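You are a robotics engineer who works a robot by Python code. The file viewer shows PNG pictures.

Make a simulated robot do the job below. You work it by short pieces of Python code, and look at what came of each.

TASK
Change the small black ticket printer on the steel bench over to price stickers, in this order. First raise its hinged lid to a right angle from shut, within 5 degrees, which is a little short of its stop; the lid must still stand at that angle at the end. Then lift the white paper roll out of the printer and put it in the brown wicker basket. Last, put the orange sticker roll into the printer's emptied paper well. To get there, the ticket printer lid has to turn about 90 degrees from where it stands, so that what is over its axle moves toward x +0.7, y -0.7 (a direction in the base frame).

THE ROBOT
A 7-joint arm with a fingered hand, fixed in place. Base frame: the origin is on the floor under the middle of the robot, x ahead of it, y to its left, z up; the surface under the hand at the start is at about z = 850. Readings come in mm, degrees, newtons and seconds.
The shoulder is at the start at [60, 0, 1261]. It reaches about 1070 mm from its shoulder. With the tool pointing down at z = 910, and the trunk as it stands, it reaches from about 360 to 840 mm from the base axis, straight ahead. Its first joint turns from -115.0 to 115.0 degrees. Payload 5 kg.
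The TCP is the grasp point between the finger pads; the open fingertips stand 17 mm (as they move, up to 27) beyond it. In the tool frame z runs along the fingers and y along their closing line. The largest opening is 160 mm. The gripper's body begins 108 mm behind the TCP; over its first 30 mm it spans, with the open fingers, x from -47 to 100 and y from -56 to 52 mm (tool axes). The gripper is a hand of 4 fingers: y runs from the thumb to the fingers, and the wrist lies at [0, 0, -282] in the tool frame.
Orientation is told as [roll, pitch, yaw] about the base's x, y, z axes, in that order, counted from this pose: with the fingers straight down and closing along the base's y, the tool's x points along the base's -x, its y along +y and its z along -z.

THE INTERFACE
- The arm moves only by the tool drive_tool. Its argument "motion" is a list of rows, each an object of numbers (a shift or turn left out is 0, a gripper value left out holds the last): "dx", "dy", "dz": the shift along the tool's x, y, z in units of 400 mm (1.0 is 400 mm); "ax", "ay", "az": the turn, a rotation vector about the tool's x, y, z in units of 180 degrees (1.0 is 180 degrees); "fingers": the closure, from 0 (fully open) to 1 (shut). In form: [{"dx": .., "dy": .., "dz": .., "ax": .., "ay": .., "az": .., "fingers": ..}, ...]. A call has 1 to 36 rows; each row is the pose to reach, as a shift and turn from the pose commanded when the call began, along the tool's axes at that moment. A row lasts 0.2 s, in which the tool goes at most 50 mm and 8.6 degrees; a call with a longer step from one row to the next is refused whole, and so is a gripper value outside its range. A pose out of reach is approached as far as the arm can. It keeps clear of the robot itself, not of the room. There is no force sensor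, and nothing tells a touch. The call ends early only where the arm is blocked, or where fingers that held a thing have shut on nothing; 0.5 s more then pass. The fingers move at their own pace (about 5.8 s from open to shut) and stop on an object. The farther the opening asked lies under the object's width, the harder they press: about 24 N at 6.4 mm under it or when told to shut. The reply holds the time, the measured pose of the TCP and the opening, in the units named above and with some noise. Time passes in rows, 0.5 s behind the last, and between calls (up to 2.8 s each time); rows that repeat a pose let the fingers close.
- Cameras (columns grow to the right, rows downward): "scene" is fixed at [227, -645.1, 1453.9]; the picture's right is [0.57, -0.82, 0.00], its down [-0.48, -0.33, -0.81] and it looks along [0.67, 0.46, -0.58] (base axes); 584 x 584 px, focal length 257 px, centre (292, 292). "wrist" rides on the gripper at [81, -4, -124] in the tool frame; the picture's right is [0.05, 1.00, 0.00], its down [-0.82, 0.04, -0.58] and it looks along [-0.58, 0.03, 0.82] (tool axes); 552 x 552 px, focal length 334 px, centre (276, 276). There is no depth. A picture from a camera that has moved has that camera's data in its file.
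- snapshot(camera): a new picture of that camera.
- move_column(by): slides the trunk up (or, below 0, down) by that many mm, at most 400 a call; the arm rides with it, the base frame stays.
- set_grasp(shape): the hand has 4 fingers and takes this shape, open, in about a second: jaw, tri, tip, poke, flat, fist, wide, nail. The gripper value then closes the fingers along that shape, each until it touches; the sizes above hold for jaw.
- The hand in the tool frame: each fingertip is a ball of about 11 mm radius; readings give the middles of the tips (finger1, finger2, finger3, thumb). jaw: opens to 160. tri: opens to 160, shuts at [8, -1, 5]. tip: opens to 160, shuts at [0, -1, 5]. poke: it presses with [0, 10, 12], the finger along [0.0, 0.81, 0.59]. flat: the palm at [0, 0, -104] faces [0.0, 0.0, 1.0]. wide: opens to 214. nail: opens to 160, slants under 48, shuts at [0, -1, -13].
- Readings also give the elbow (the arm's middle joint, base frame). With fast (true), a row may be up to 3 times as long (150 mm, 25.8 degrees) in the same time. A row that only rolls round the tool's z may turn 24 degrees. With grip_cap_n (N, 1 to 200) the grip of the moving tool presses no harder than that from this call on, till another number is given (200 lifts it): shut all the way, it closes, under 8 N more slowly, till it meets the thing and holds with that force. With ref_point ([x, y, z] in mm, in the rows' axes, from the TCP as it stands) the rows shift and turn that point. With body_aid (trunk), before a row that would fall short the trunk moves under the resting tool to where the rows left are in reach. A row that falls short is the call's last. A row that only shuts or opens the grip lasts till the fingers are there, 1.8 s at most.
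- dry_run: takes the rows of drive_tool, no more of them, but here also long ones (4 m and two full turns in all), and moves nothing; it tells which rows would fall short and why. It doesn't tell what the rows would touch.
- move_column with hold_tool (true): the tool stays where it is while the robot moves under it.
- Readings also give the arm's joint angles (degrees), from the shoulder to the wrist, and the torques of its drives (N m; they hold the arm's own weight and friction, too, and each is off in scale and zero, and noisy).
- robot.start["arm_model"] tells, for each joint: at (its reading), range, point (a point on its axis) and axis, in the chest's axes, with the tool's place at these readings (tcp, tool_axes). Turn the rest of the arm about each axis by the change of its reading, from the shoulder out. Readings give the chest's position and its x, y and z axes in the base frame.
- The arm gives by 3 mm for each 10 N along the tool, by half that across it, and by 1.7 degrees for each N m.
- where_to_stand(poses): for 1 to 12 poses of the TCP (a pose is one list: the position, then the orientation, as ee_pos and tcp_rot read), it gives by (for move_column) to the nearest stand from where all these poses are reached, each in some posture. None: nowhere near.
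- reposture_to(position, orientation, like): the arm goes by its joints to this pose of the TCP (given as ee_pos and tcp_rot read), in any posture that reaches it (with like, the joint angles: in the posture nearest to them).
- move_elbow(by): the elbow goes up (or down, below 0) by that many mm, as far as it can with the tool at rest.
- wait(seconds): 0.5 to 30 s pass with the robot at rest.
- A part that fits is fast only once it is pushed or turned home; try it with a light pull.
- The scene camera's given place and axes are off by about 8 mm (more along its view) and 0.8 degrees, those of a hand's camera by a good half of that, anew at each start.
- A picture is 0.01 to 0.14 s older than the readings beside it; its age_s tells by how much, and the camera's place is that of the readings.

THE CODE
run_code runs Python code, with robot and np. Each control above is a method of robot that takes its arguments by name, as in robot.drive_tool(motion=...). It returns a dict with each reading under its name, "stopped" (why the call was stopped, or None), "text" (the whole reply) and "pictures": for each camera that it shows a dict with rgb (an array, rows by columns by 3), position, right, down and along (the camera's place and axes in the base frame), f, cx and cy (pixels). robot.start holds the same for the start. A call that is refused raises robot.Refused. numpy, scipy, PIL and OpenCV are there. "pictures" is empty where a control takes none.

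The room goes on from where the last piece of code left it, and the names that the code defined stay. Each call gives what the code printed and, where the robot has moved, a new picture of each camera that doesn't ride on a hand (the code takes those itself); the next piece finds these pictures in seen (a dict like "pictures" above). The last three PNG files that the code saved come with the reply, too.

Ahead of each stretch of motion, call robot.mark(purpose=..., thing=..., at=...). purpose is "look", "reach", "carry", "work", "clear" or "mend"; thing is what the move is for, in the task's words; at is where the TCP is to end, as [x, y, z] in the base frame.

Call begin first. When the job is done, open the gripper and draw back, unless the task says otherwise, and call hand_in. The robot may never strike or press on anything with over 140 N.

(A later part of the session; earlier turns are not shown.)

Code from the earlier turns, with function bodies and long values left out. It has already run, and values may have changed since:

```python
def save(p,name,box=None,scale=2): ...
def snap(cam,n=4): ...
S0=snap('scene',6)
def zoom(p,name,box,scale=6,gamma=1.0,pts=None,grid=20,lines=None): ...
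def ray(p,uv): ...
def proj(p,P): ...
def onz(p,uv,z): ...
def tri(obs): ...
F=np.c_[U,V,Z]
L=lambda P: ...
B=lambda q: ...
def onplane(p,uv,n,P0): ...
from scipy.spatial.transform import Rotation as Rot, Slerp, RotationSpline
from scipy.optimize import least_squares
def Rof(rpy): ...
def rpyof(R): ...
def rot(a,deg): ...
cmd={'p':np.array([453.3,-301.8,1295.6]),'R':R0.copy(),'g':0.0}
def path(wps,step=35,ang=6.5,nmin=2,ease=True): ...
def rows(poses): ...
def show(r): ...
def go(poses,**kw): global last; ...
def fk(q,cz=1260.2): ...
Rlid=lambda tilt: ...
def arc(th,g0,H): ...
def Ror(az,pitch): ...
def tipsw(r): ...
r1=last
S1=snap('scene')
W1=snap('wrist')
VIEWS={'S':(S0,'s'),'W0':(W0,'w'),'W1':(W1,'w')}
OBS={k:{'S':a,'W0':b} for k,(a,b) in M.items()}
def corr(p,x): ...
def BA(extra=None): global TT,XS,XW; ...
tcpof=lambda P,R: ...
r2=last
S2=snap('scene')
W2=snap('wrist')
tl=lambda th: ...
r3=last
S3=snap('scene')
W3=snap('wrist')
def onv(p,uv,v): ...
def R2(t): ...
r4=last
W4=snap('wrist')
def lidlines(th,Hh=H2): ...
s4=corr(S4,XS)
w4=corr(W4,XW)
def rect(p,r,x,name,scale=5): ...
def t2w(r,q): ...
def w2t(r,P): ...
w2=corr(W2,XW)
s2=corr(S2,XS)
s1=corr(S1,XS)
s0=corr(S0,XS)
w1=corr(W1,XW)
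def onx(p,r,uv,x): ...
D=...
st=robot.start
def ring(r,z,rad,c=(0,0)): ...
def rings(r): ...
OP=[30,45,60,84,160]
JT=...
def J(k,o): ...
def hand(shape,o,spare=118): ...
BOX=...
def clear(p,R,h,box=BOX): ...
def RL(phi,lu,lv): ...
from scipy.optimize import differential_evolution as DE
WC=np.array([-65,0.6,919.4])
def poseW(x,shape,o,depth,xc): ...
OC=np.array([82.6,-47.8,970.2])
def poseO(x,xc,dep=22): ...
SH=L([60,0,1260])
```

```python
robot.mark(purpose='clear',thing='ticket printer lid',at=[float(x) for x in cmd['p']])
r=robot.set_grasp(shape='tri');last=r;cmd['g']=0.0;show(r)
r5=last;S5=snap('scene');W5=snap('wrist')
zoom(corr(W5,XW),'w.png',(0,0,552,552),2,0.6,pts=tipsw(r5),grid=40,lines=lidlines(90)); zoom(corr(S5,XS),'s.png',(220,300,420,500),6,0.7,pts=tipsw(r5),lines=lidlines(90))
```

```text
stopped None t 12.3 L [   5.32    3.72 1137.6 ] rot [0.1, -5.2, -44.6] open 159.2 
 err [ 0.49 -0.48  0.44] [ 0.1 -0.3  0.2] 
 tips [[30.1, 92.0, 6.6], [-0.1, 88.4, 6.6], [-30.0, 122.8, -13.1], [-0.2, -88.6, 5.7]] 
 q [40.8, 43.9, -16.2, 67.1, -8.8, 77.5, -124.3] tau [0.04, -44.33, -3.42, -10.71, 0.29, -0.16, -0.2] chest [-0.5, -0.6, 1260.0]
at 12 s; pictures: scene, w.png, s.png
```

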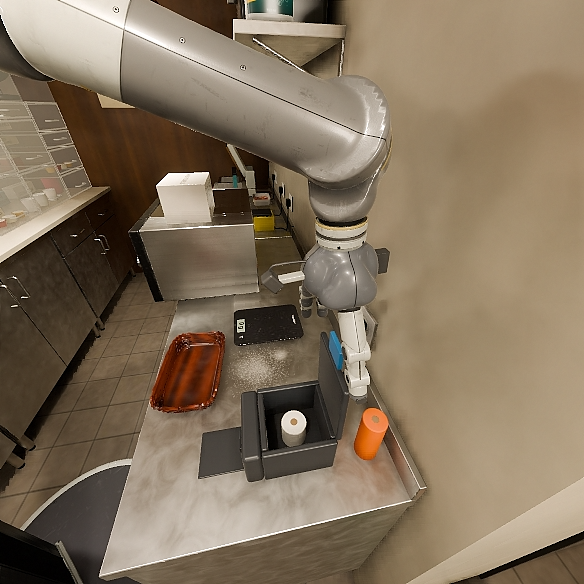

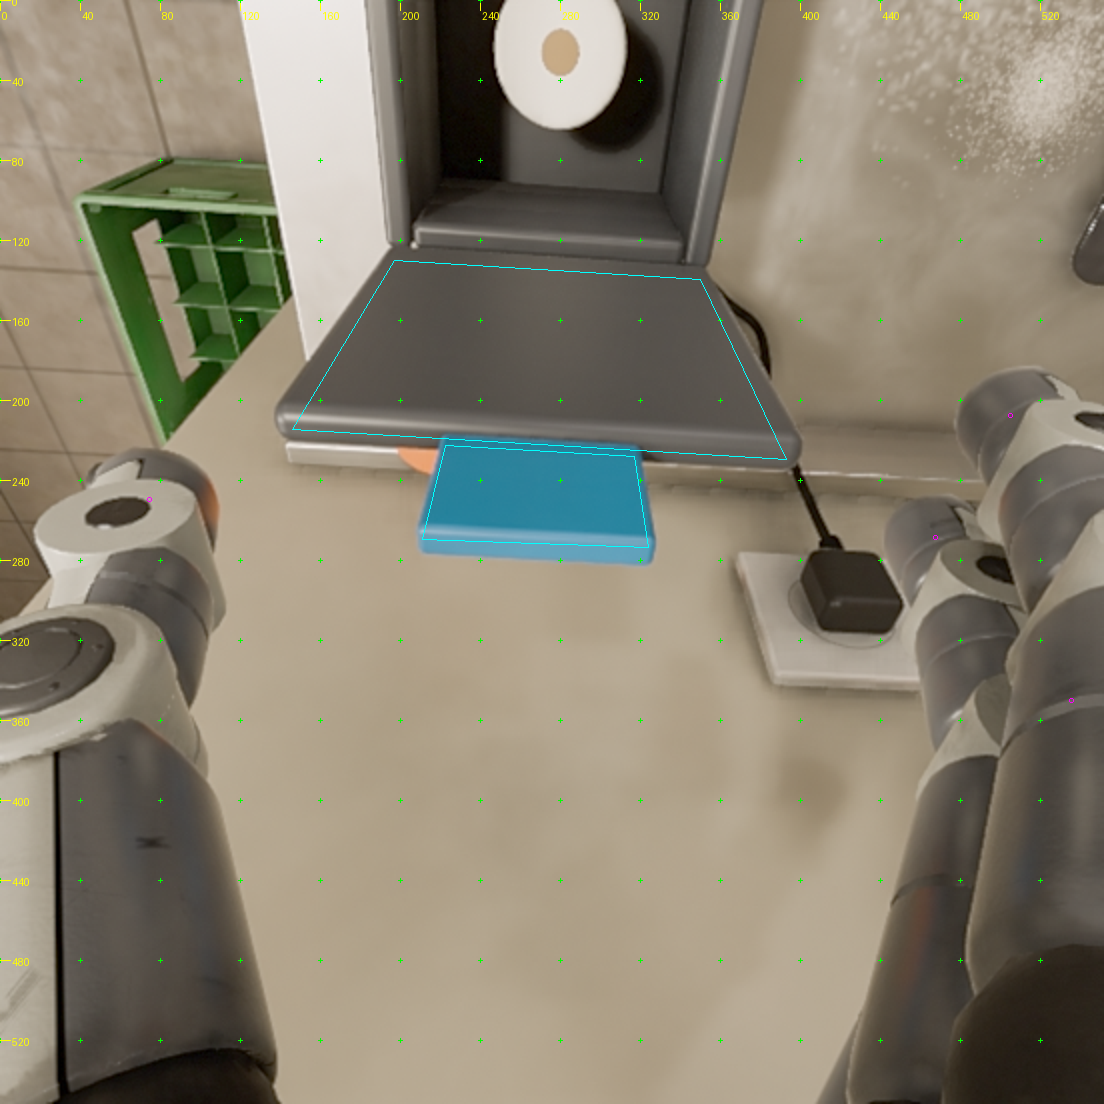

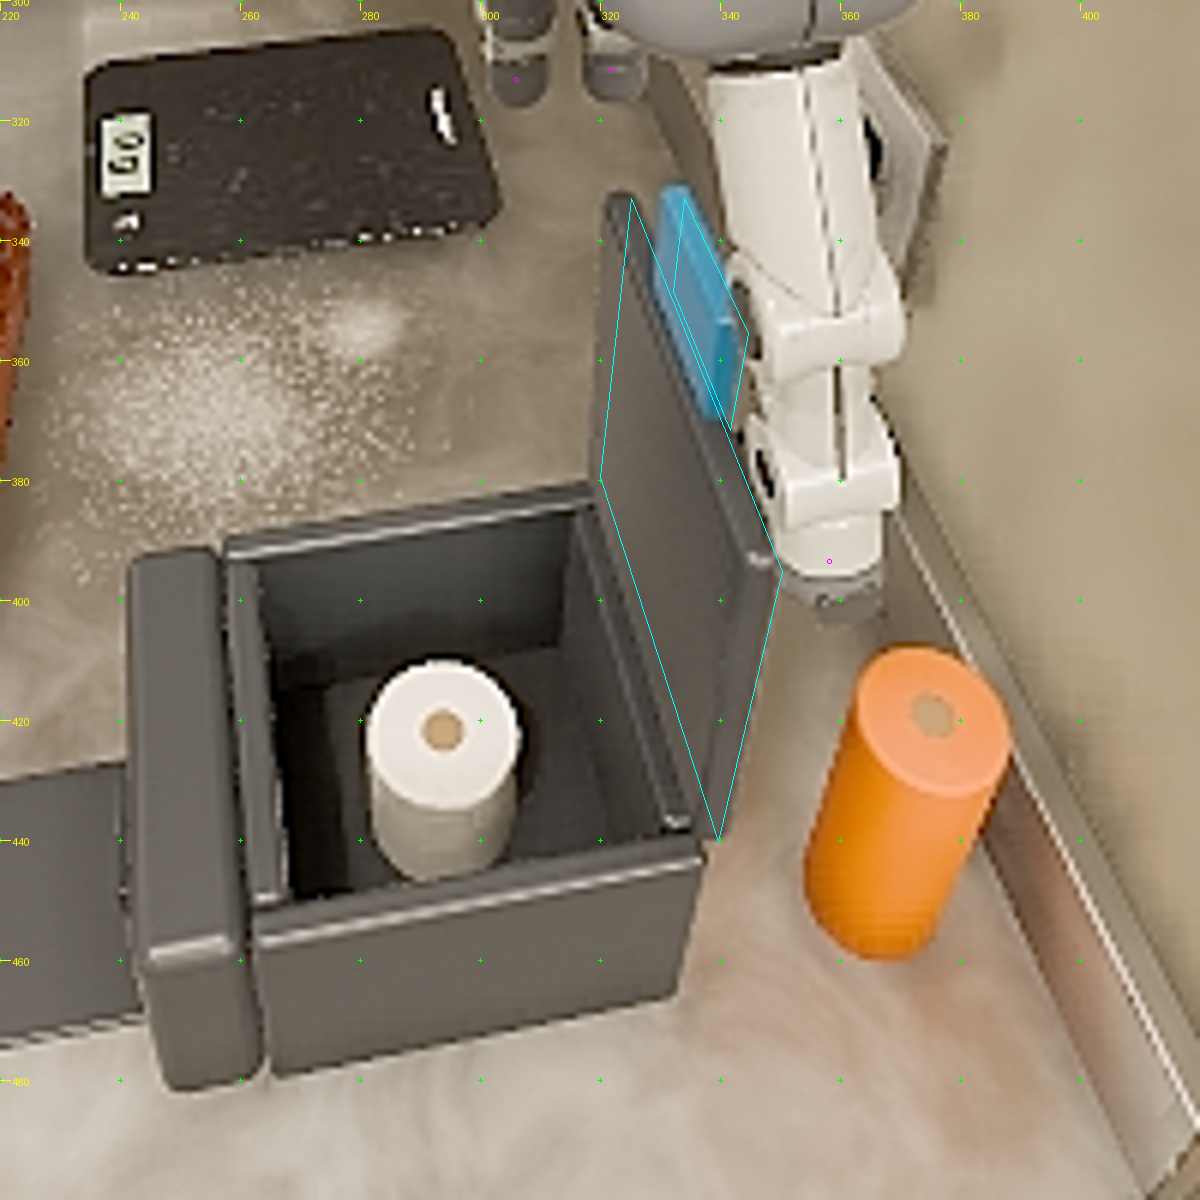

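```python
s5=corr(S5,XS);w5=corr(W5,XW)
for n,o in {'lid under far':[(s5,(320.8,332.5)),(w5,(400,218))],'lid under near':[(s5,(343.5,395)),(w5,(139,203))],'tab under far':[(s5,(330.2,331.3)),(w5,(327.5,269.5))],'tab under near':[(s5,(338.8,354.3)),(w5,(209,264))],'lidbase far':[(s5,(318.3,380)),(w5,(354,132))]}.items():
    P,e=tri(o);print(n,L(P),e)
def boxlines(names):
    out=[]
    for k in names:
        a,b=BOX[k];c=[B([a[0],a[1],b[2]]),B([b[0],a[1],b[2]]),B([b[0],b[1],b[2]]),B([a[0],b[1],b[2]])];out+=[(c[i],c[(i+1)%4]) for i in range(4)]
    return out
zoom(corr(W3,XW),'a.png',(150,20,420,260),5,.6,lines=boxlines(['wallN','wallF','wallFront','wallRear','housing']))
zoom(w5,'b.png',(130,0,420,290),4,.6,lines=boxlines(['wallN','wallF','wallFront','wallRear','lid','tab']))
def WP(p,R,g): return (B(p),F@R,g)
def chk(ps,shape,lag=2,spare=122):
    gs=[cmd['g']]*lag+[g if g is not None else cmd['g'] for _,_,g in ps]
    for (p,R,_),g in zip(ps,gs):
        c=clear(L(p),F.T@R,hand(shape,160*(1-g)-8*g,spare));k=min(c,key=lambda k:c[k][0]);print(L(p),round(g,2),k,c[k])
xw=[35.5,-4.6,-10];pw,Rw=poseW(xw,'tri',47,6,14)
pp=path([WP([-70,4,1132],RL(6,-5,-1),.2),WP([-78,6,1070],RL(25,-5,-7),.42),WP(pw+[-3,-2,55],Rw,0.61)],step=16,ang=3)
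print(len(pp));chk(pp,'tri');print(robot.dry_run(motion=rows(pp+[WP(pw,Rw,None)]))['text'])
```

```text
lid under far [  -1.63   66.72 1101.44] [array([-0.,  0.]), array([0. , 0.2])]
lid under near [  -2.72  -64.88 1101.3 ] [array([ 0.6, -0.4]), array([-0.5, -2.1])]
tab under far [  -0.02   25.36 1144.19] [array([ 0., -0.]), array([-0. , -0.1])]
tab under near [  -0.83  -23.41 1144.03] [array([ 0.6, -0.6]), array([-0.8, -2.8])]
lidbase far [  3.6   69.46 949.07] [array([-0.4,  0.1]), array([-0.1,  1.2])]
20
[  -2.27    4.13 1137.13] 0.0 lid (27.9, 'td')
[ -17.22    3.97 1136.87] 0.0 lid (29.42, 'td')
[ -37.23    3.74 1136.1 ] 0.01 lid (36.7, 'td')
[ -53.99    3.61 1134.91] 0.04 lid (45.58, 'td')
[ -65.63    3.7  1133.4 ] 0.08 lid (51.98, 'td')
[ -70.46    4.11 1131.56] 0.13 lid (52.74, 'td')
[ -72.54    4.6  1127.33] 0.17 lid (48.87, 'td')
[ -74.3     5.03 1120.24] 0.21 lid (44.87, 'td')
[ -75.73    5.39 1110.93] 0.24 lid (41.81, 'td')
[ -76.82    5.68 1100.08] 0.27 lid (40.15, 'td')
[ -77.56    5.88 1088.35] 0.3 lid (38.53, 'td')
[ -77.94    5.98 1076.41] 0.34 lid (36.86, 'td')
[ -77.88    6.02 1064.68] 0.37 lid (35.59, 'td')
[ -76.78    6.15 1051.92] 0.4 lid (34.13, 'td')
[ -74.66    6.39 1037.92] 0.43 lid (30.18, 'tp')
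[ -71.64    6.7  1022.8 ] 0.46 lid (25.48, 'tp')
[ -67.87    7.04 1006.66] 0.49 lid (20.13, 'tp')
[-63.49   7.36 989.62] 0.52 lid (14.2, 'tp')
[-60.13   7.56 977.21] 0.55 lid (8.41, 'body')
[-58.47   7.65 971.24] 0.58 lid (6.08, 'body')
every row is in reach
fingertips at the last pose, as now bent (base frame): [[459.0, -394.0, 914.0], [488.0, -402.0, 918.0], [519.0, -374.0, 946.0], [461.0, -576.0, 902.0]]
at 12 s; pictures: scene, a.png, b.png
```

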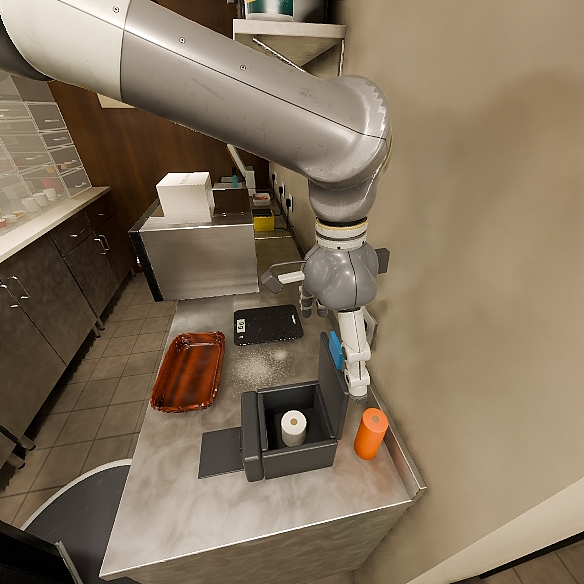

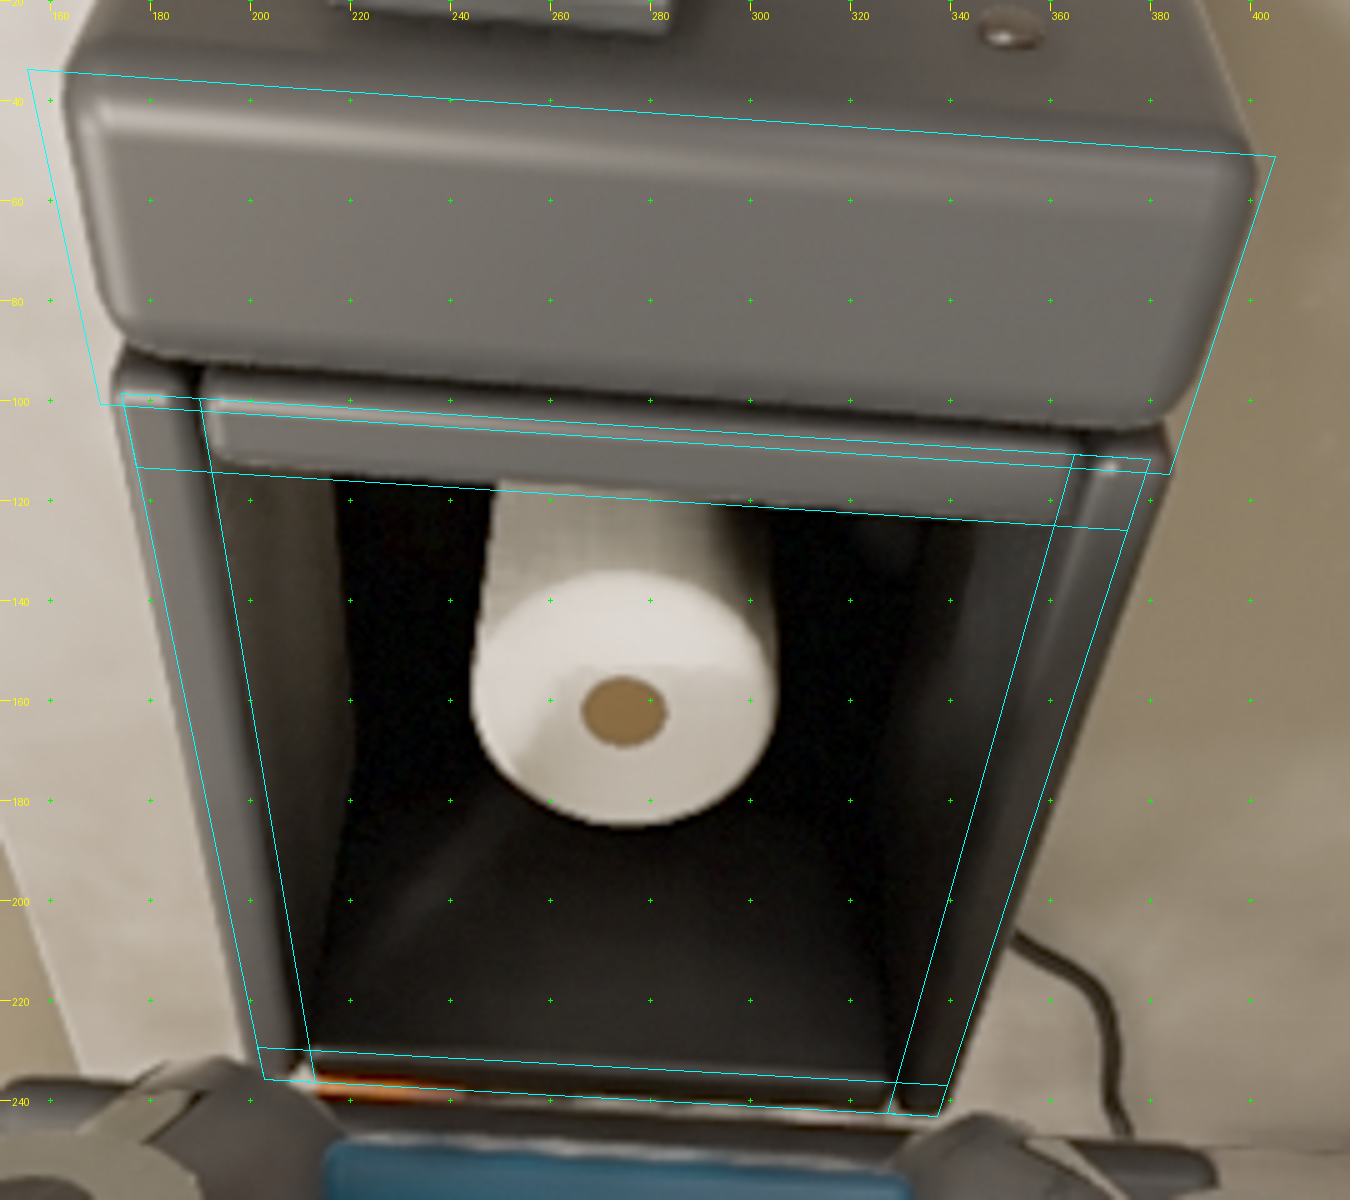

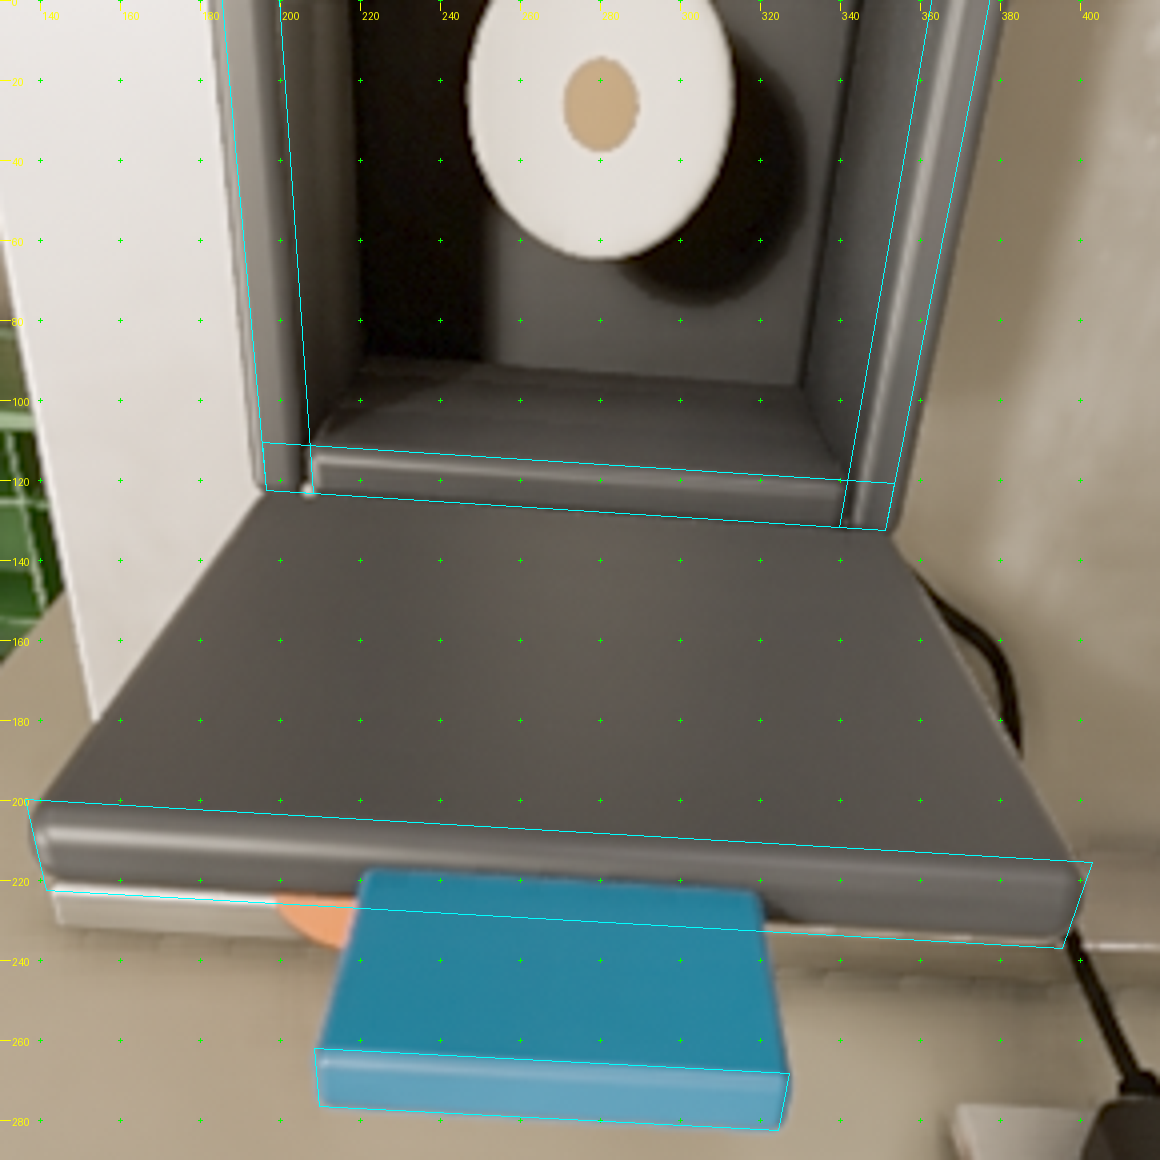

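```python
BOX['wallN']=([-133,-67,850],[3,-57,950]);BOX['wallF']=([-133,58,850],[3,68,950]);BOX['wallFront']=([-133,-66,850],[-123.3,67,950])
pp=path([WP([-70,4,1132],RL(6,-5,-1),.2),WP([-78,6,1070],RL(25,-5,-7),.42),WP(pw+[-4,-2,55],Rw,0.61)],step=16,ang=3)
robot.mark(purpose='reach',thing='white paper roll',at=[float(x) for x in B(pw)])
r6=go(pp);S6=snap('scene');W6=snap('wrist')
zoom(corr(W6,XW),'w.png',(0,0,552,552),2,0.6,pts=tipsw(r6)+[TT['white']],grid=40,lines=boxlines(['wallN','wallF','wallFront','wallRear'])); zoom(corr(S6,XS),'s.png',(220,300,420,500),6,0.7,pts=tipsw(r6),lines=lidlines(90))
```

```text
stopped None t 16.8 L [-59.93   7.57 972.1 ] rot [5.4, -9.2, -9.7] open 62.2 
 err [-0.46 -0.08  0.86] [-0.29  0.21  0.03] 
 tips [[29.5, 42.2, 5.9], [0.1, 42.0, 6.3], [-29.3, 120.6, -11.0], [0.3, -44.2, 4.0]] 
 q [53.7, 47.3, -1.2, 86.8, 2.7, 51.6, -160.4] tau [-0.03, -43.46, -0.74, -9.33, 0.51, 0.09, -0.14] chest [-0.3, -0.8, 1260.3]
at 17 s; pictures: scene, w.png, s.png
```

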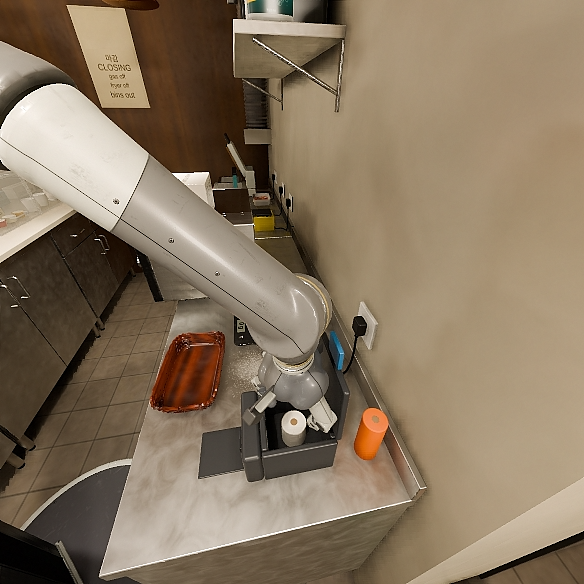

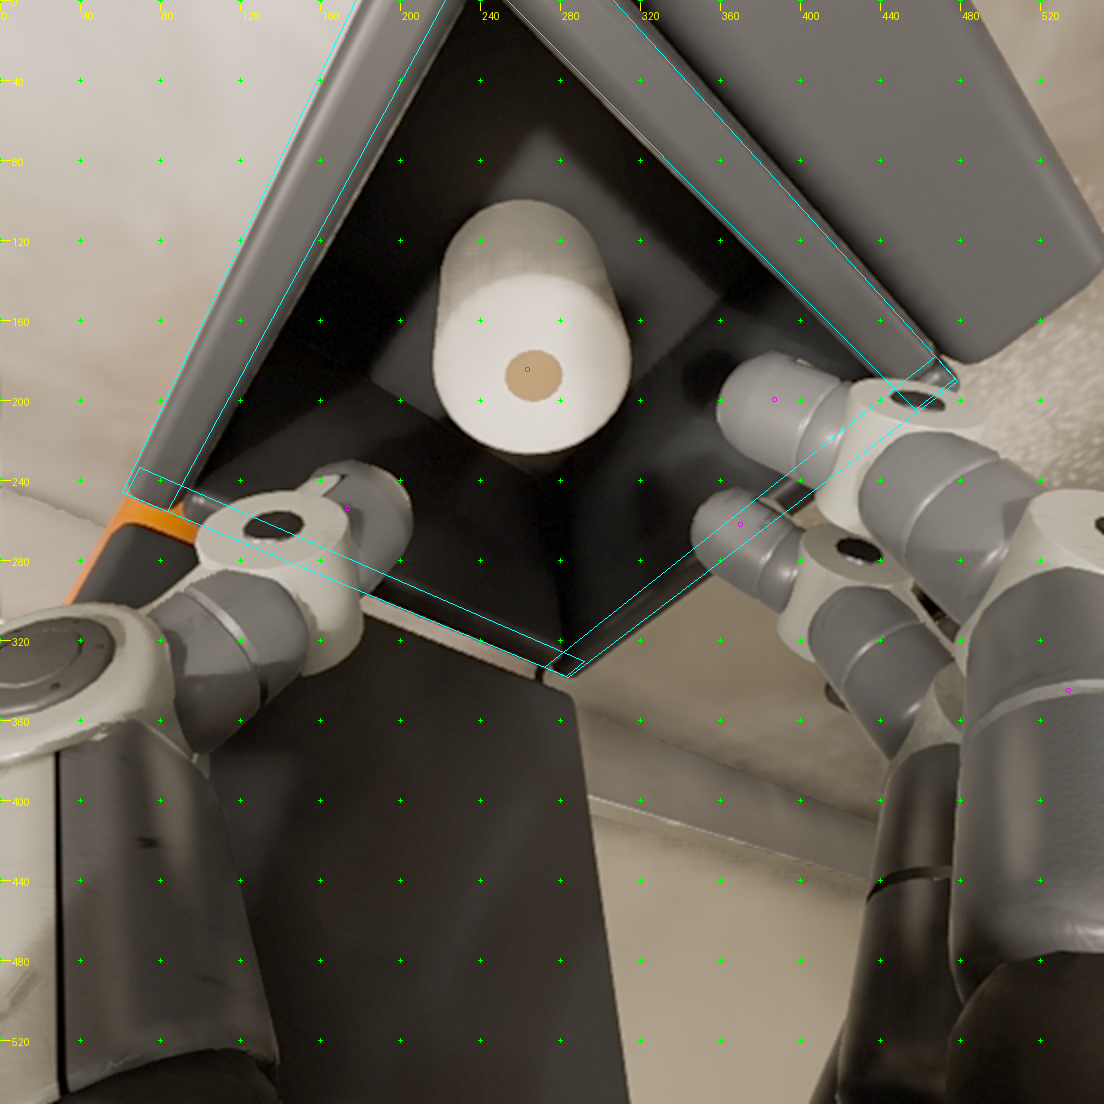

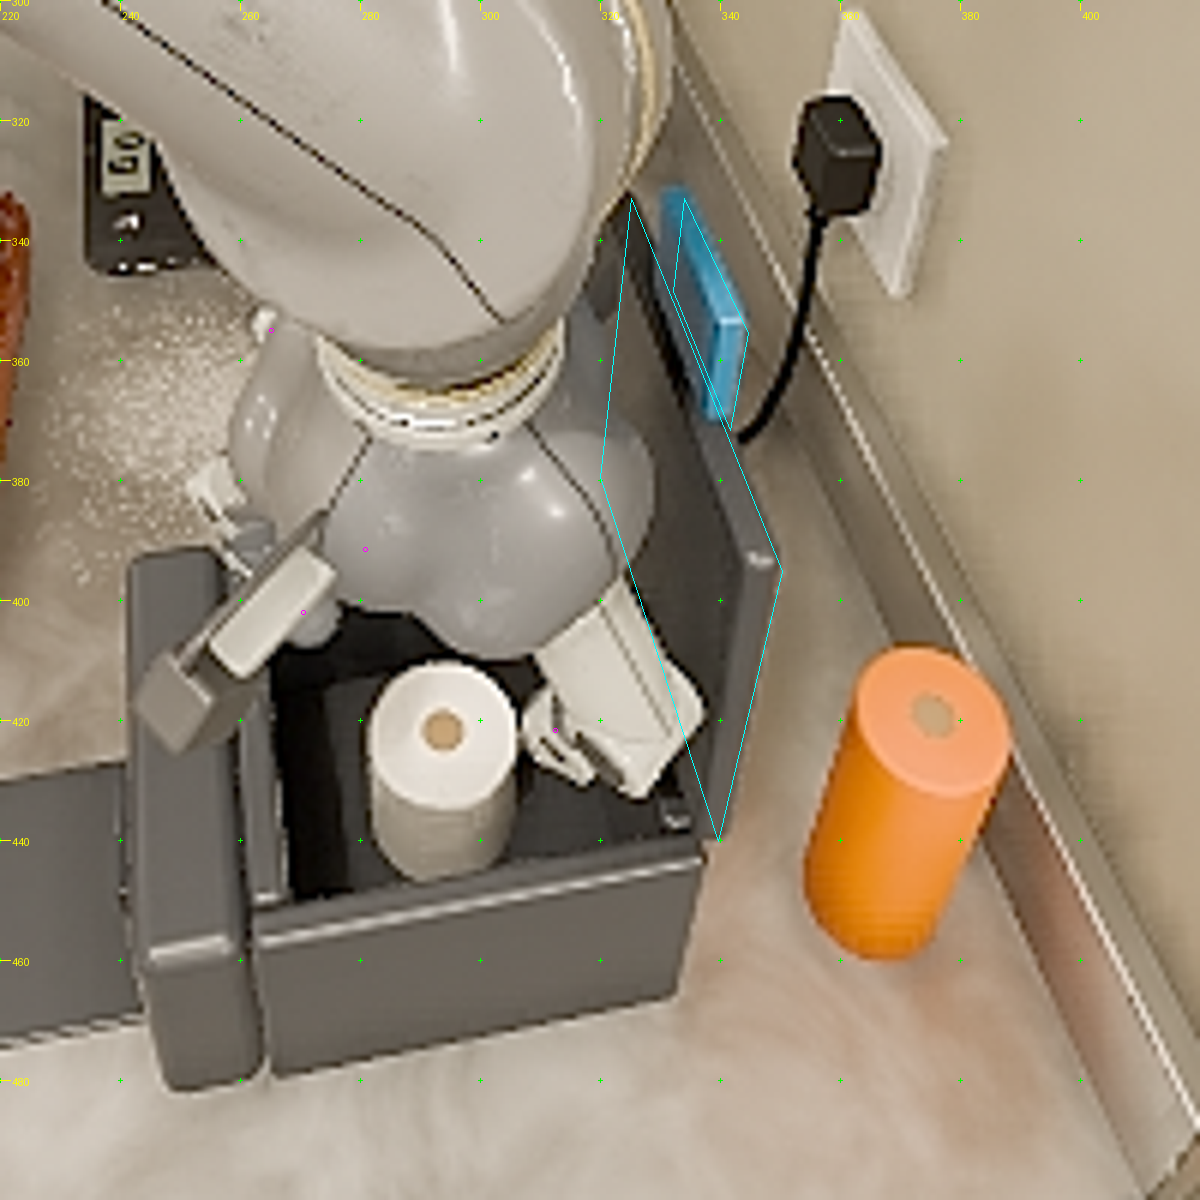

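```python
VIEWS['W6']=(W6,'w');OBS['white']['W6']=(267,187.7);VIEWS['W5']=(W5,'w');OBS['white']['W5']=(280.3,25.8)
BA();w6=corr(W6,XW);w3=corr(W3,XW);w5=corr(W5,XW);s5=corr(S5,XS)
zw=TT['white'][2]
print([np.linalg.norm(onz(w6,uv,zw)-TT['white']).round(1) for uv in[(216.7,183),(315.3,183),(266,226.7),(265,136.5)]])
for z in (948,950,952):
    print(z,'near wall',[L(onz(w6,uv,z))[1].round(1) for uv in[(232,0),(166,120),(103,232)]],'outer',[L(onz(w6,uv,z))[1].round(1) for uv in[(181,0),(66,240)]],'front',[L(onz(w6,uv,z))[0].round(1) for uv in[(251,0),(330,82),(430,183)]],'front w3',L(onz(w3,(280,118.3),z))[0],'far outer',L(onz(w6,(330,308),z))[1],L(onz(w3,(362,172),z))[1],L(onz(s5,(290,384.3),z))[1])
for z in (856,860,864): print(z,np.linalg.norm((onz(w6,(262,99.5),z)-TT['white'])[:2]))
zoom(w6,'w.png',(40,0,500,360),3,0.5,pts=tipsw(r6)+[TT['white']],grid=20,lines=boxlines(['wallN','wallF','wallFront','wallRear']))
print(onx(w6,r6,(428.5,274.5),12),onx(w6,r6,(458.5,200.5),42),onx(w6,r6,(137,262.5),14))
```

```text
[-1.95  2.22  9.39  0.04  0.17 -0.13] [-0.07 -0.76  3.47 -0.02 -0.14 -0.45] 18.075955334541064
lidFfar [-144.87   67.31  963.9 ] [[-0.7, 0.1], [2.0, 0.3], [-0.8, 0.8]]
lidRfar [ -0.8   67.15 963.96] [[-0.7, -0.4], [0.3, 0.5], [-0.9, -0.1], [0.0, 0.3]]
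lidRnear [ -1.7  -64.23 964.12] [[-0.4, 0.1], [-0.1, 0.5], [-1.2, -0.2], [0.5, -0.0]]
lidFnear [-143.01  -64.29  964.32] [[0.4, 0.6], [0.2, 0.6], [-0.2, -0.7]]
tabFfar [-184.81   26.02  963.51] [[0.3, -0.4], [0.6, 0.0], [-1.0, -0.1], [0.2, 0.0]]
tabRfar [-146.16   26.25  964.34] [[0.0, -0.2], [-0.1, 0.1], [-0.5, -0.6], [0.3, 0.3]]
tabRnear [-145.92  -23.56  964.59] [[-0.1, -0.0], [-0.3, -0.0], [-0.6, -0.3], [0.6, 0.2]]
tabFnear [-184.88  -23.6   964.38] [[0.1, 0.5], [-0.2, -0.3], [-0.4, -0.2], [0.7, 0.2]]
orange [ 81.28 -47.04 970.31] [[0.2, 0.2], [0.0, -0.1], [-1.1, -0.1], [0.5, 0.4], [0.3, -0.2]]
tray [-264.26   45.28  855.45] [[0.2, -0.1], [0.1, -0.1]]
disp [-171.48  371.2   867.33] [[0.1, -0.0], [0.0, -0.0]]
logo [  4.53 369.63 870.58] [[0.1, -0.1], [0.0, -0.1]]
flour [-61.52 242.5  850.19] [[-0.8, 0.1], [0.5, 0.0], [-0.8, 0.1], [-1.0, -1.2], [1.5, 0.9]]
sock2 [ 141.16  112.11 1061.56] [[-0.5, 0.1], [-5.1, -0.7], [0.3, -0.8], [2.7, -0.1]]
sock3 [137.99 109.8  978.99] [[-0.1, 0.1], [-0.7, 0.2], [-0.9, 0.0], [0.4, 0.2], [0.8, -0.7]]
sock1 [ 138.04  193.1  1062.76] [[-0.2, -0.7], [0.5, 0.1], [-0.8, -0.1]]
sock4 [138.7  194.36 979.7 ] [[0.5, 0.2], [-0.8, -0.2], [0.2, 0.2]]
led [-171.64   41.93  925.06] [[0.3, 0.5], [-0.5, -0.5], [0.8, 0.5], [-0.8, -0.1]]
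white [-66.35   1.61 920.78] [[-0.3, -0.0], [0.5, 0.9], [0.3, -0.5], [-0.5, -0.4], [0.1, 0.2]]
[np.float64(25.5), np.float64(25.5), np.float64(25.2), np.float64(26.3)]
948 near wall [np.float64(-55.6), np.float64(-55.3), np.float64(-55.4)] outer [np.float64(-67.2), np.float64(-67.0)] front [np.float64(-123.8), np.float64(-123.1), np.float64(-122.7)] front w3 -124.22092760086556 far outer 72.84876612653922 69.35161026447459 71.4724979595398
950 near wall [np.float64(-55.7), np.float64(-55.4), np.float64(-55.5)] outer [np.float64(-67.1), np.float64(-66.9)] front [np.float64(-123.9), np.float64(-123.2), np.float64(-122.8)] front w3 -125.45364899606685 far outer 70.76086737285131 68.69211668631965 70.10984165613642
952 near wall [np.float64(-55.8), np.float64(-55.5), np.float64(-55.6)] outer [np.float64(-67.0), np.float64(-66.8)] front [np.float64(-124.0), np.float64(-123.4), np.float64(-122.9)] front w3 -126.68637039126807 far outer 68.67296861916341 68.03262310816476 68.74718535273314
856 22.384285851314253
860 23.598894199906972
864 24.815736802832056
[ 12.    56.34 -17.64] [ 42.    55.15 -20.07] [ 14.   -48.62 -22.43]
at 17 s; pictures: w.png
```

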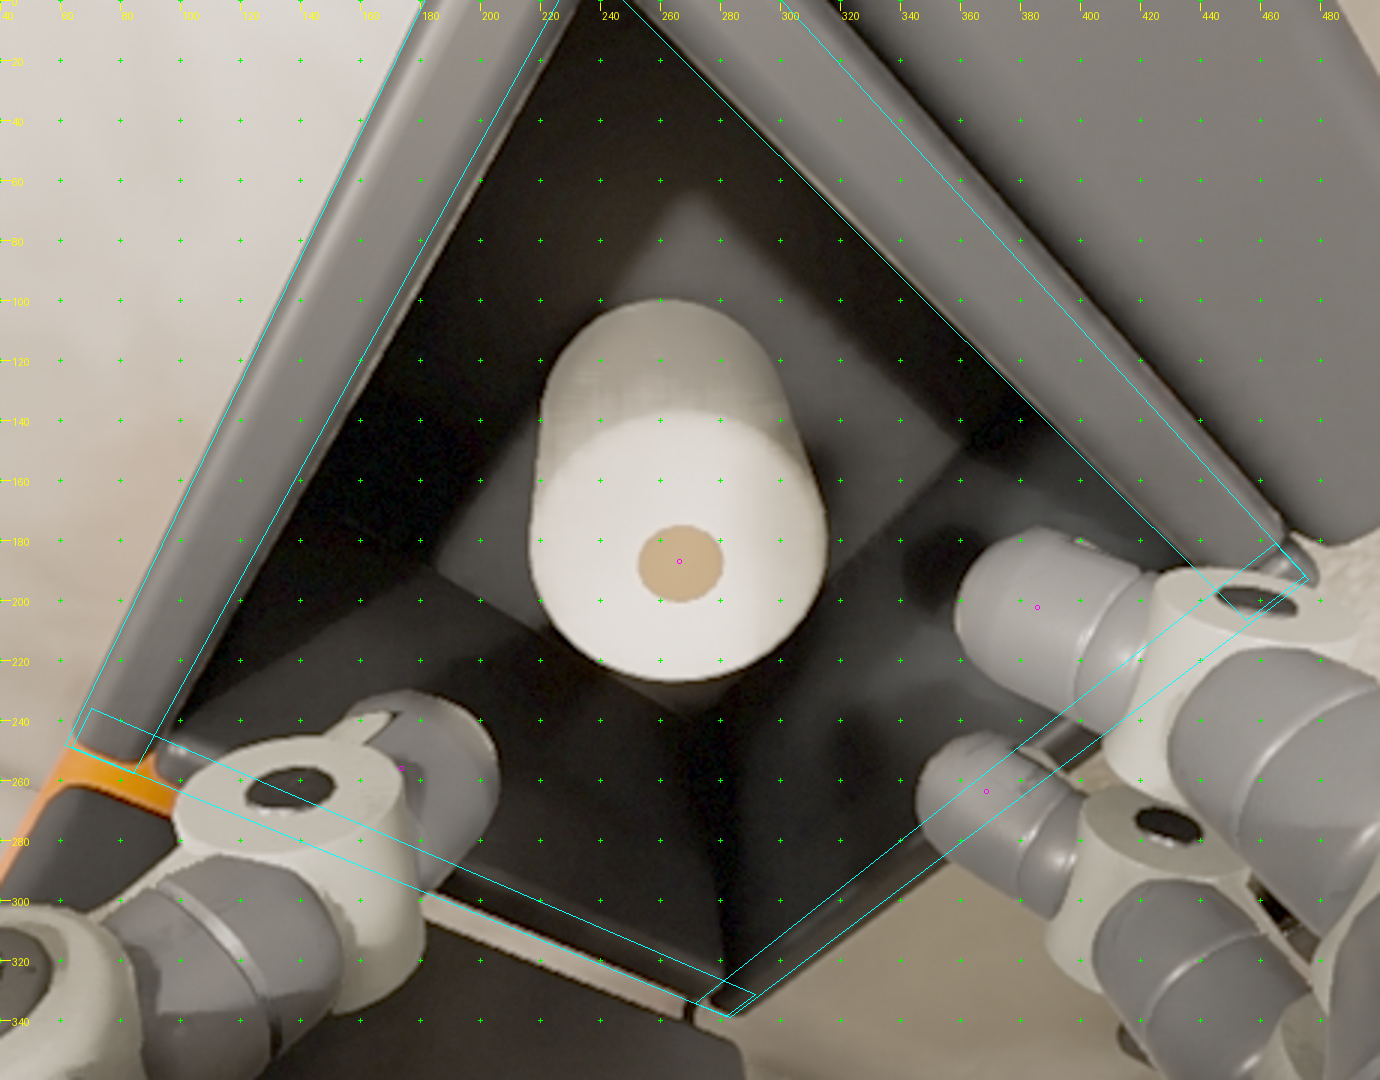

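```python
BOX.update({'wallN':([-134,-67,850],[2,-55.6,951.5]),'wallF':([-134,58.4,850],[2,69,951.5]),'wallFront':([-134,-66,850],[-123.6,67,951.5]),'wallRear':([-8.5,-66,850],[2,67,951.5]),'housing':([-171,-67,850],[-136,70,953]),'lid':([-3.5,-66,953],[9,68,1101]),'wall':([143,-600,0],[300,900,2500])})
WC=L(TT['white'])
def rollgap(p,R,o,C,rad,xs=(0,30)):
    out=[]
    for t in [np.r_[0,J('tt',o)]]+[np.r_[x,J('ft',o)] for x in xs]:
        q=p+R@t-C; d=np.array([np.hypot(*q[:2])-rad,q[2]]); out.append((round(float(np.linalg.norm(np.maximum(d,0))-11),1),round(float(q[2]),1)))
    return out
for dep,o,sh in ((0,50,0),(0,50,1.5),(6,45,0),(6,45,1.5),(8,45,2.5)):
    h=hand('tri',o,115)
    def pz(x):
        p,R=poseW(x,'tri',o,dep,14); return p-sh*np.r_[R[:2,1],0],R
    s=DE(lambda x:-min(v[0]-(2 if k=='lid' else 0) for k,v in clear(*pz(x),h).items()),[(0,70),(-10,10),(-10,10)],seed=1,maxiter=30,popsize=12,polish=False)
    for x in (s.x,[36,-4,-9]):
        p,R=pz(x);print(dep,o,sh,x,p,{k:v for k,v in clear(p,R,h).items() if v[0]<7},rollgap(p,R,o,WC,25.6))
```

```text
0 50 0 [34.33 -4.08 -9.99] [-56.56  10.46 923.2 ] {'wallN': (3.87, 'tm'), 'wallF': (0.71, 'f0m'), 'wallFront': (0.71, 'f30m'), 'lid': (2.71, 'body')} [(2.2, -5.0), (1.8, 0.0), (2.9, -4.7)]
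0 50 0 [36, -4, -9] [-56.84  10.87 923.81] {'wallN': (6.41, 'tm'), 'wallF': (0.61, 'f0m'), 'wallFront': (-0.23, 'f30m'), 'lid': (2.48, 'body')} [(2.2, -3.7), (1.9, 0.0), (2.9, -4.4)]
0 50 1.5 [33.37 -4.82 -9.99] [-55.65   9.04 923.35] {'wallN': (2.42, 'tm'), 'wallF': (1.63, 'f0m'), 'wallFront': (1.64, 'f30m'), 'lid': (3.69, 'body')} [(3.6, -4.7), (0.5, 0.0), (1.5, -5.0)]
0 50 1.5 [36, -4, -9] [-55.95   9.66 923.81] {'wallN': (5.4, 'tm'), 'wallF': (1.82, 'f0m'), 'wallFront': (0.64, 'f30m'), 'lid': (1.6, 'body')} [(3.6, -3.7), (0.5, 0.0), (1.5, -4.4)]
6 45 0 [32.76 -4.29 -9.69] [-56.31  10.21 917.54] {'wallN': (1.28, 'tm'), 'wallF': (1.23, 'f0m'), 'wallFront': (1.23, 'f30m'), 'lid': (3.27, 'body')} [(0.0, -10.4), (-0.5, -6.0), (0.5, -10.6)]
6 45 0 [36, -4, -9] [-56.84  10.87 918.03] {'wallN': (4.53, 'tm'), 'wallF': (1.72, 'f0m'), 'wallFront': (-0.56, 'f30m'), 'lid': (2.48, 'body')} [(0.0, -9.3), (-0.5, -6.0), (0.5, -10.4)]
6 45 1.5 [32.61 -4.82 -8.75] [-55.53   9.03 918.11] {'wallN': (1.74, 'tm'), 'wallF': (1.73, 'f0m'), 'wallFront': (1.73, 'f30m'), 'lid': (3.76, 'body')} [(1.4, -9.1), (-1.8, -6.0), (-0.8, -10.6)]
6 45 1.5 [36, -4, -9] [-55.95   9.66 918.03] {'wallN': (3.53, 'tm'), 'wallF': (2.93, 'f0m'), 'wallFront': (0.31, 'f30m'), 'lid': (1.6, 'body')} [(1.4, -9.3), (-1.8, -6.0), (-0.8, -10.4)]
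8 45 2.5 [32.73 -4.96 -7.75] [-55.01   8.32 916.63] {'wallN': (1.54, 'tm'), 'wallF': (1.54, 'f0m'), 'wallFront': (1.55, 'f30m'), 'lid': (3.57, 'body')} [(2.3, -10.0), (-2.7, -8.0), (-1.7, -12.4)]
8 45 2.5 [36, -4, -9] [-55.36   8.86 916.03] {'wallN': (1.78, 'tm'), 'wallF': (3.49, 'f0m'), 'wallFront': (0.34, 'f30m'), 'wallRear': (6.24, 'tm'), 'lid': (1.01, 'body')} [(2.3, -11.3), (-2.7, -8.0), (-1.7, -12.4)]
at 17 s; pictures: none, as the robot has not moved
```

```python
Rw=RL(33.3,-4.6,-9)
pw=np.array([-55.8,9.5,917.5])
robot.mark(purpose='reach',thing='white paper roll',at=[float(x) for x in B(pw)])
pp=path([WP([-56.5,9,948],Rw,.67),WP([-56,9.6,928],Rw,.67),WP(pw,Rw,.695)],step=8,ang=2)
r7=go(pp);S7=snap('scene');W7=snap('wrist')
print([L(t)-WC for t in tipsw(r7)])
zoom(corr(W7,XW),'w.png',(0,0,552,552),2,0.6,pts=tipsw(r7)+[TT['white']],grid=40,lines=boxlines(['wallN','wallF','wallFront','wallRear'])); zoom(corr(S7,XS),'s.png',(220,300,420,500),6,0.7,pts=tipsw(r7),lines=lidlines(90))
```

```text
stopped None t 19.1 L [-53.85   8.96 921.9 ] rot [5.3, -8.8, -11.5] open 44.4 
 err [ 1.95 -0.54  4.4 ] [0.23 0.12 0.42] 
 tips [[29.9, 31.7, 5.4], [0.0, 30.0, 5.0], [-29.4, 105.7, 1.0], [0.2, -33.0, 3.6]] 
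 q [53.4, 52.7, -1.0, 85.1, 4.2, 47.0, -157.5] tau [-1.28, -36.85, -0.65, -6.6, 0.25, 0.79, -0.11] chest [-0.7, -0.6, 1260.3]
[array([-29.48,  18.14,  -5.88]), array([-3.87, 32.89, -1.07]), array([-22.15, 110.61,  14.28]), array([ 31.04, -19.39,  -5.47])]
at 19 s; pictures: scene, w.png, s.png
```

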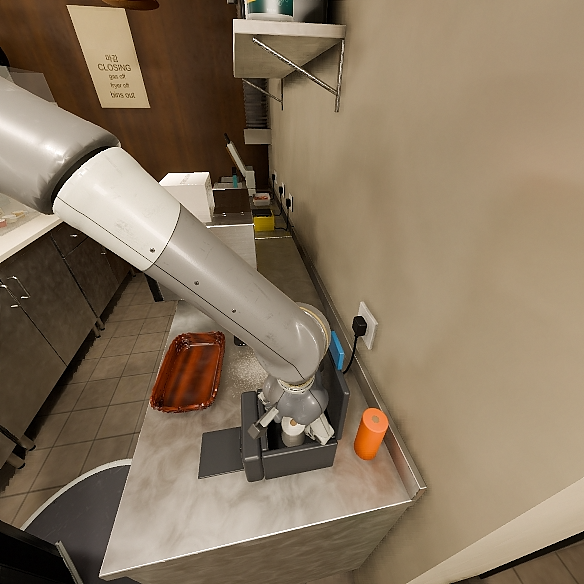

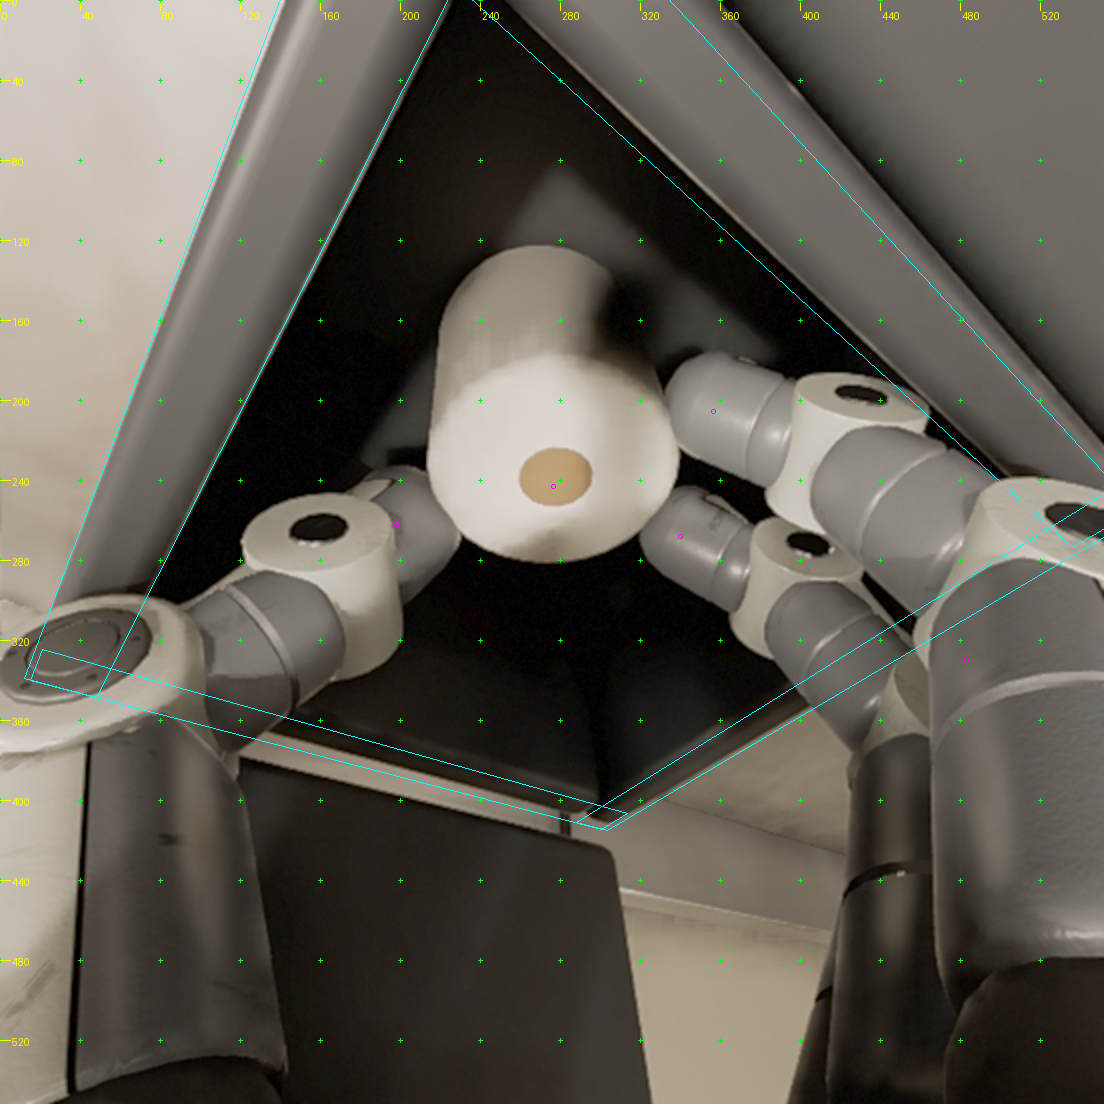

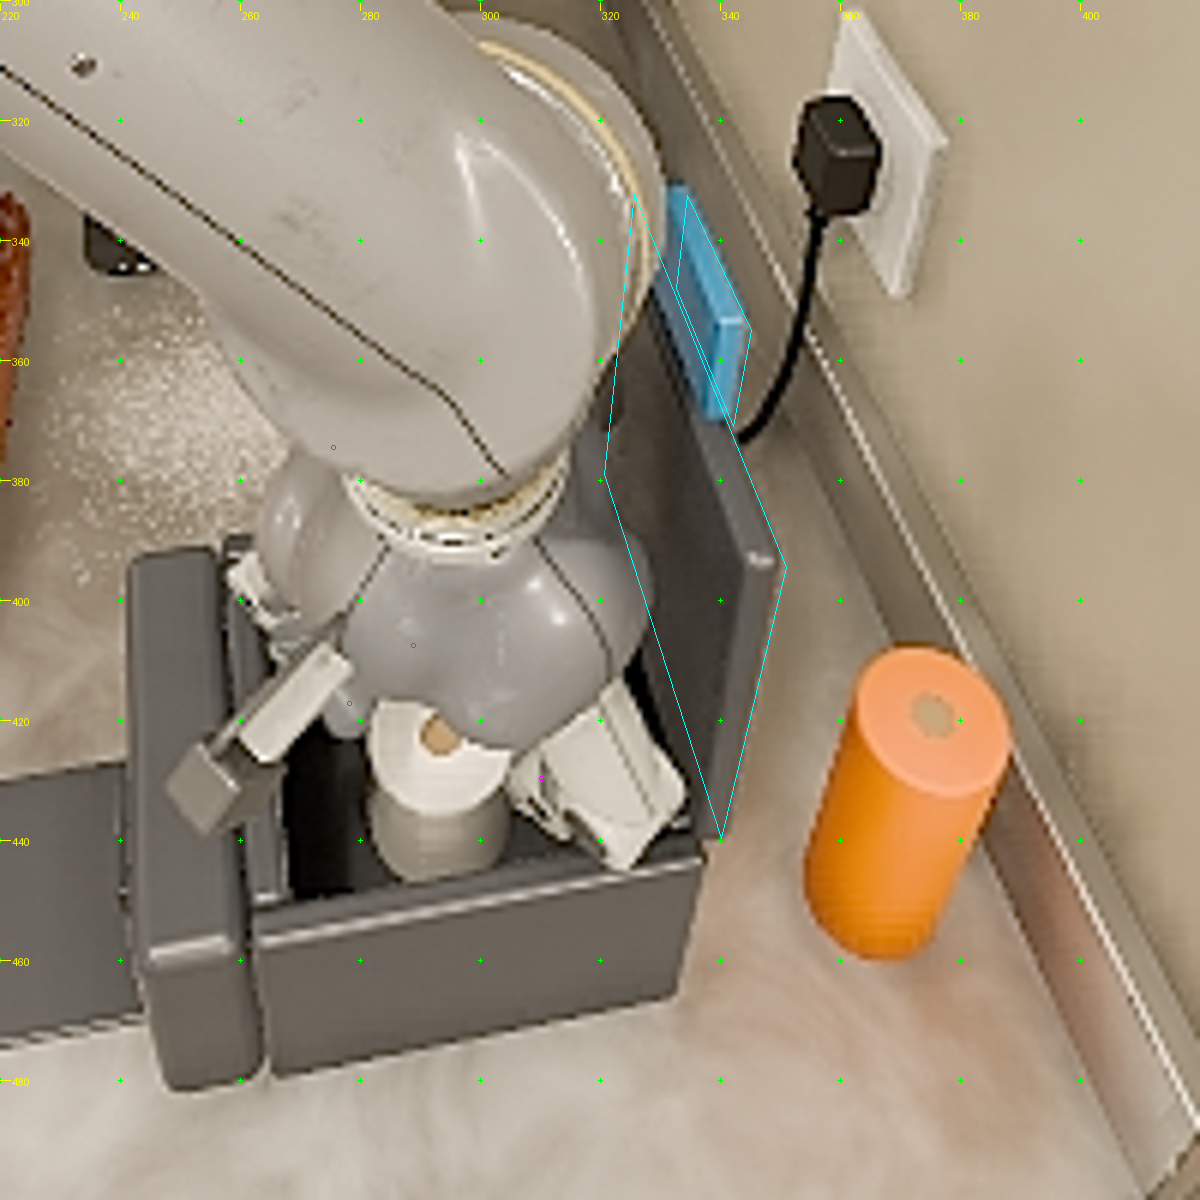

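```python
r=go([(cmd['p'],cmd['R'],0.77)],grip_cap_n=14)
print([L(t)-WC for t in tipsw(r)])
W8=snap('wrist',2)
robot.mark(purpose='carry',thing='white paper roll',at=[float(x) for x in B([-290,215,917])])
r9=go(path([WP(pw+[-1.5,-1,40],Rw,None)],step=9,ang=2));S9=snap('scene');W9=snap('wrist')
zoom(corr(W8,XW),'w8.png',(100,80,500,380),3,0.7,pts=tipsw(r),grid=40)
zoom(corr(W9,XW),'w.png',(100,80,500,380),3,0.7,pts=tipsw(r9),grid=40); zoom(corr(S9,XS),'s.png',(220,300,420,500),5,0.7,pts=tipsw(r9),lines=lidlines(90))
```

```text
stopped None t 20.0 L [-53.84   9.95 919.8 ] rot [5.2, -8.9, -11.7] open 39.5 
 err [1.96 0.45 2.3 ] [ 0.2  -0.02  0.2 ] 
 tips [[30.2, 28.2, 5.3], [-0.1, 27.7, 4.9], [-29.9, 107.4, -1.1], [0.3, -30.5, 4.5]] 
 q [53.4, 52.9, -1.0, 85.1, 4.3, 46.8, -157.3] tau [-0.49, -40.36, -1.02, -7.87, 0.24, 0.19, -0.16] chest [-0.7, -0.5, 1260.3]
[array([-27.74,  16.21,  -8.35]), array([-2.41, 32.08, -3.31]), array([-22.49, 113.08,  14.34]), array([ 29.56, -16.32,  -8.19])]
stopped None t 21.9 L [-56.82   7.98 959.3 ] rot [5.2, -9.0, -11.7] open 38.6 
 err [ 0.48 -0.52  1.8 ] [ 0.26 -0.1   0.2 ] 
 tips [[30.3, 29.4, 5.7], [0.4, 29.3, 6.4], [-30.1, 96.6, 4.5], [0.0, -31.1, 4.3]] 
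 q [53.5, 48.7, -1.1, 86.4, 2.6, 50.0, -157.5] tau [-0.71, -42.83, -1.08, -9.67, 0.34, 0.25, -0.18] chest [-0.5, -0.6, 1260.3]
at 22 s; pictures: scene, w8.png, w.png, s.png
```

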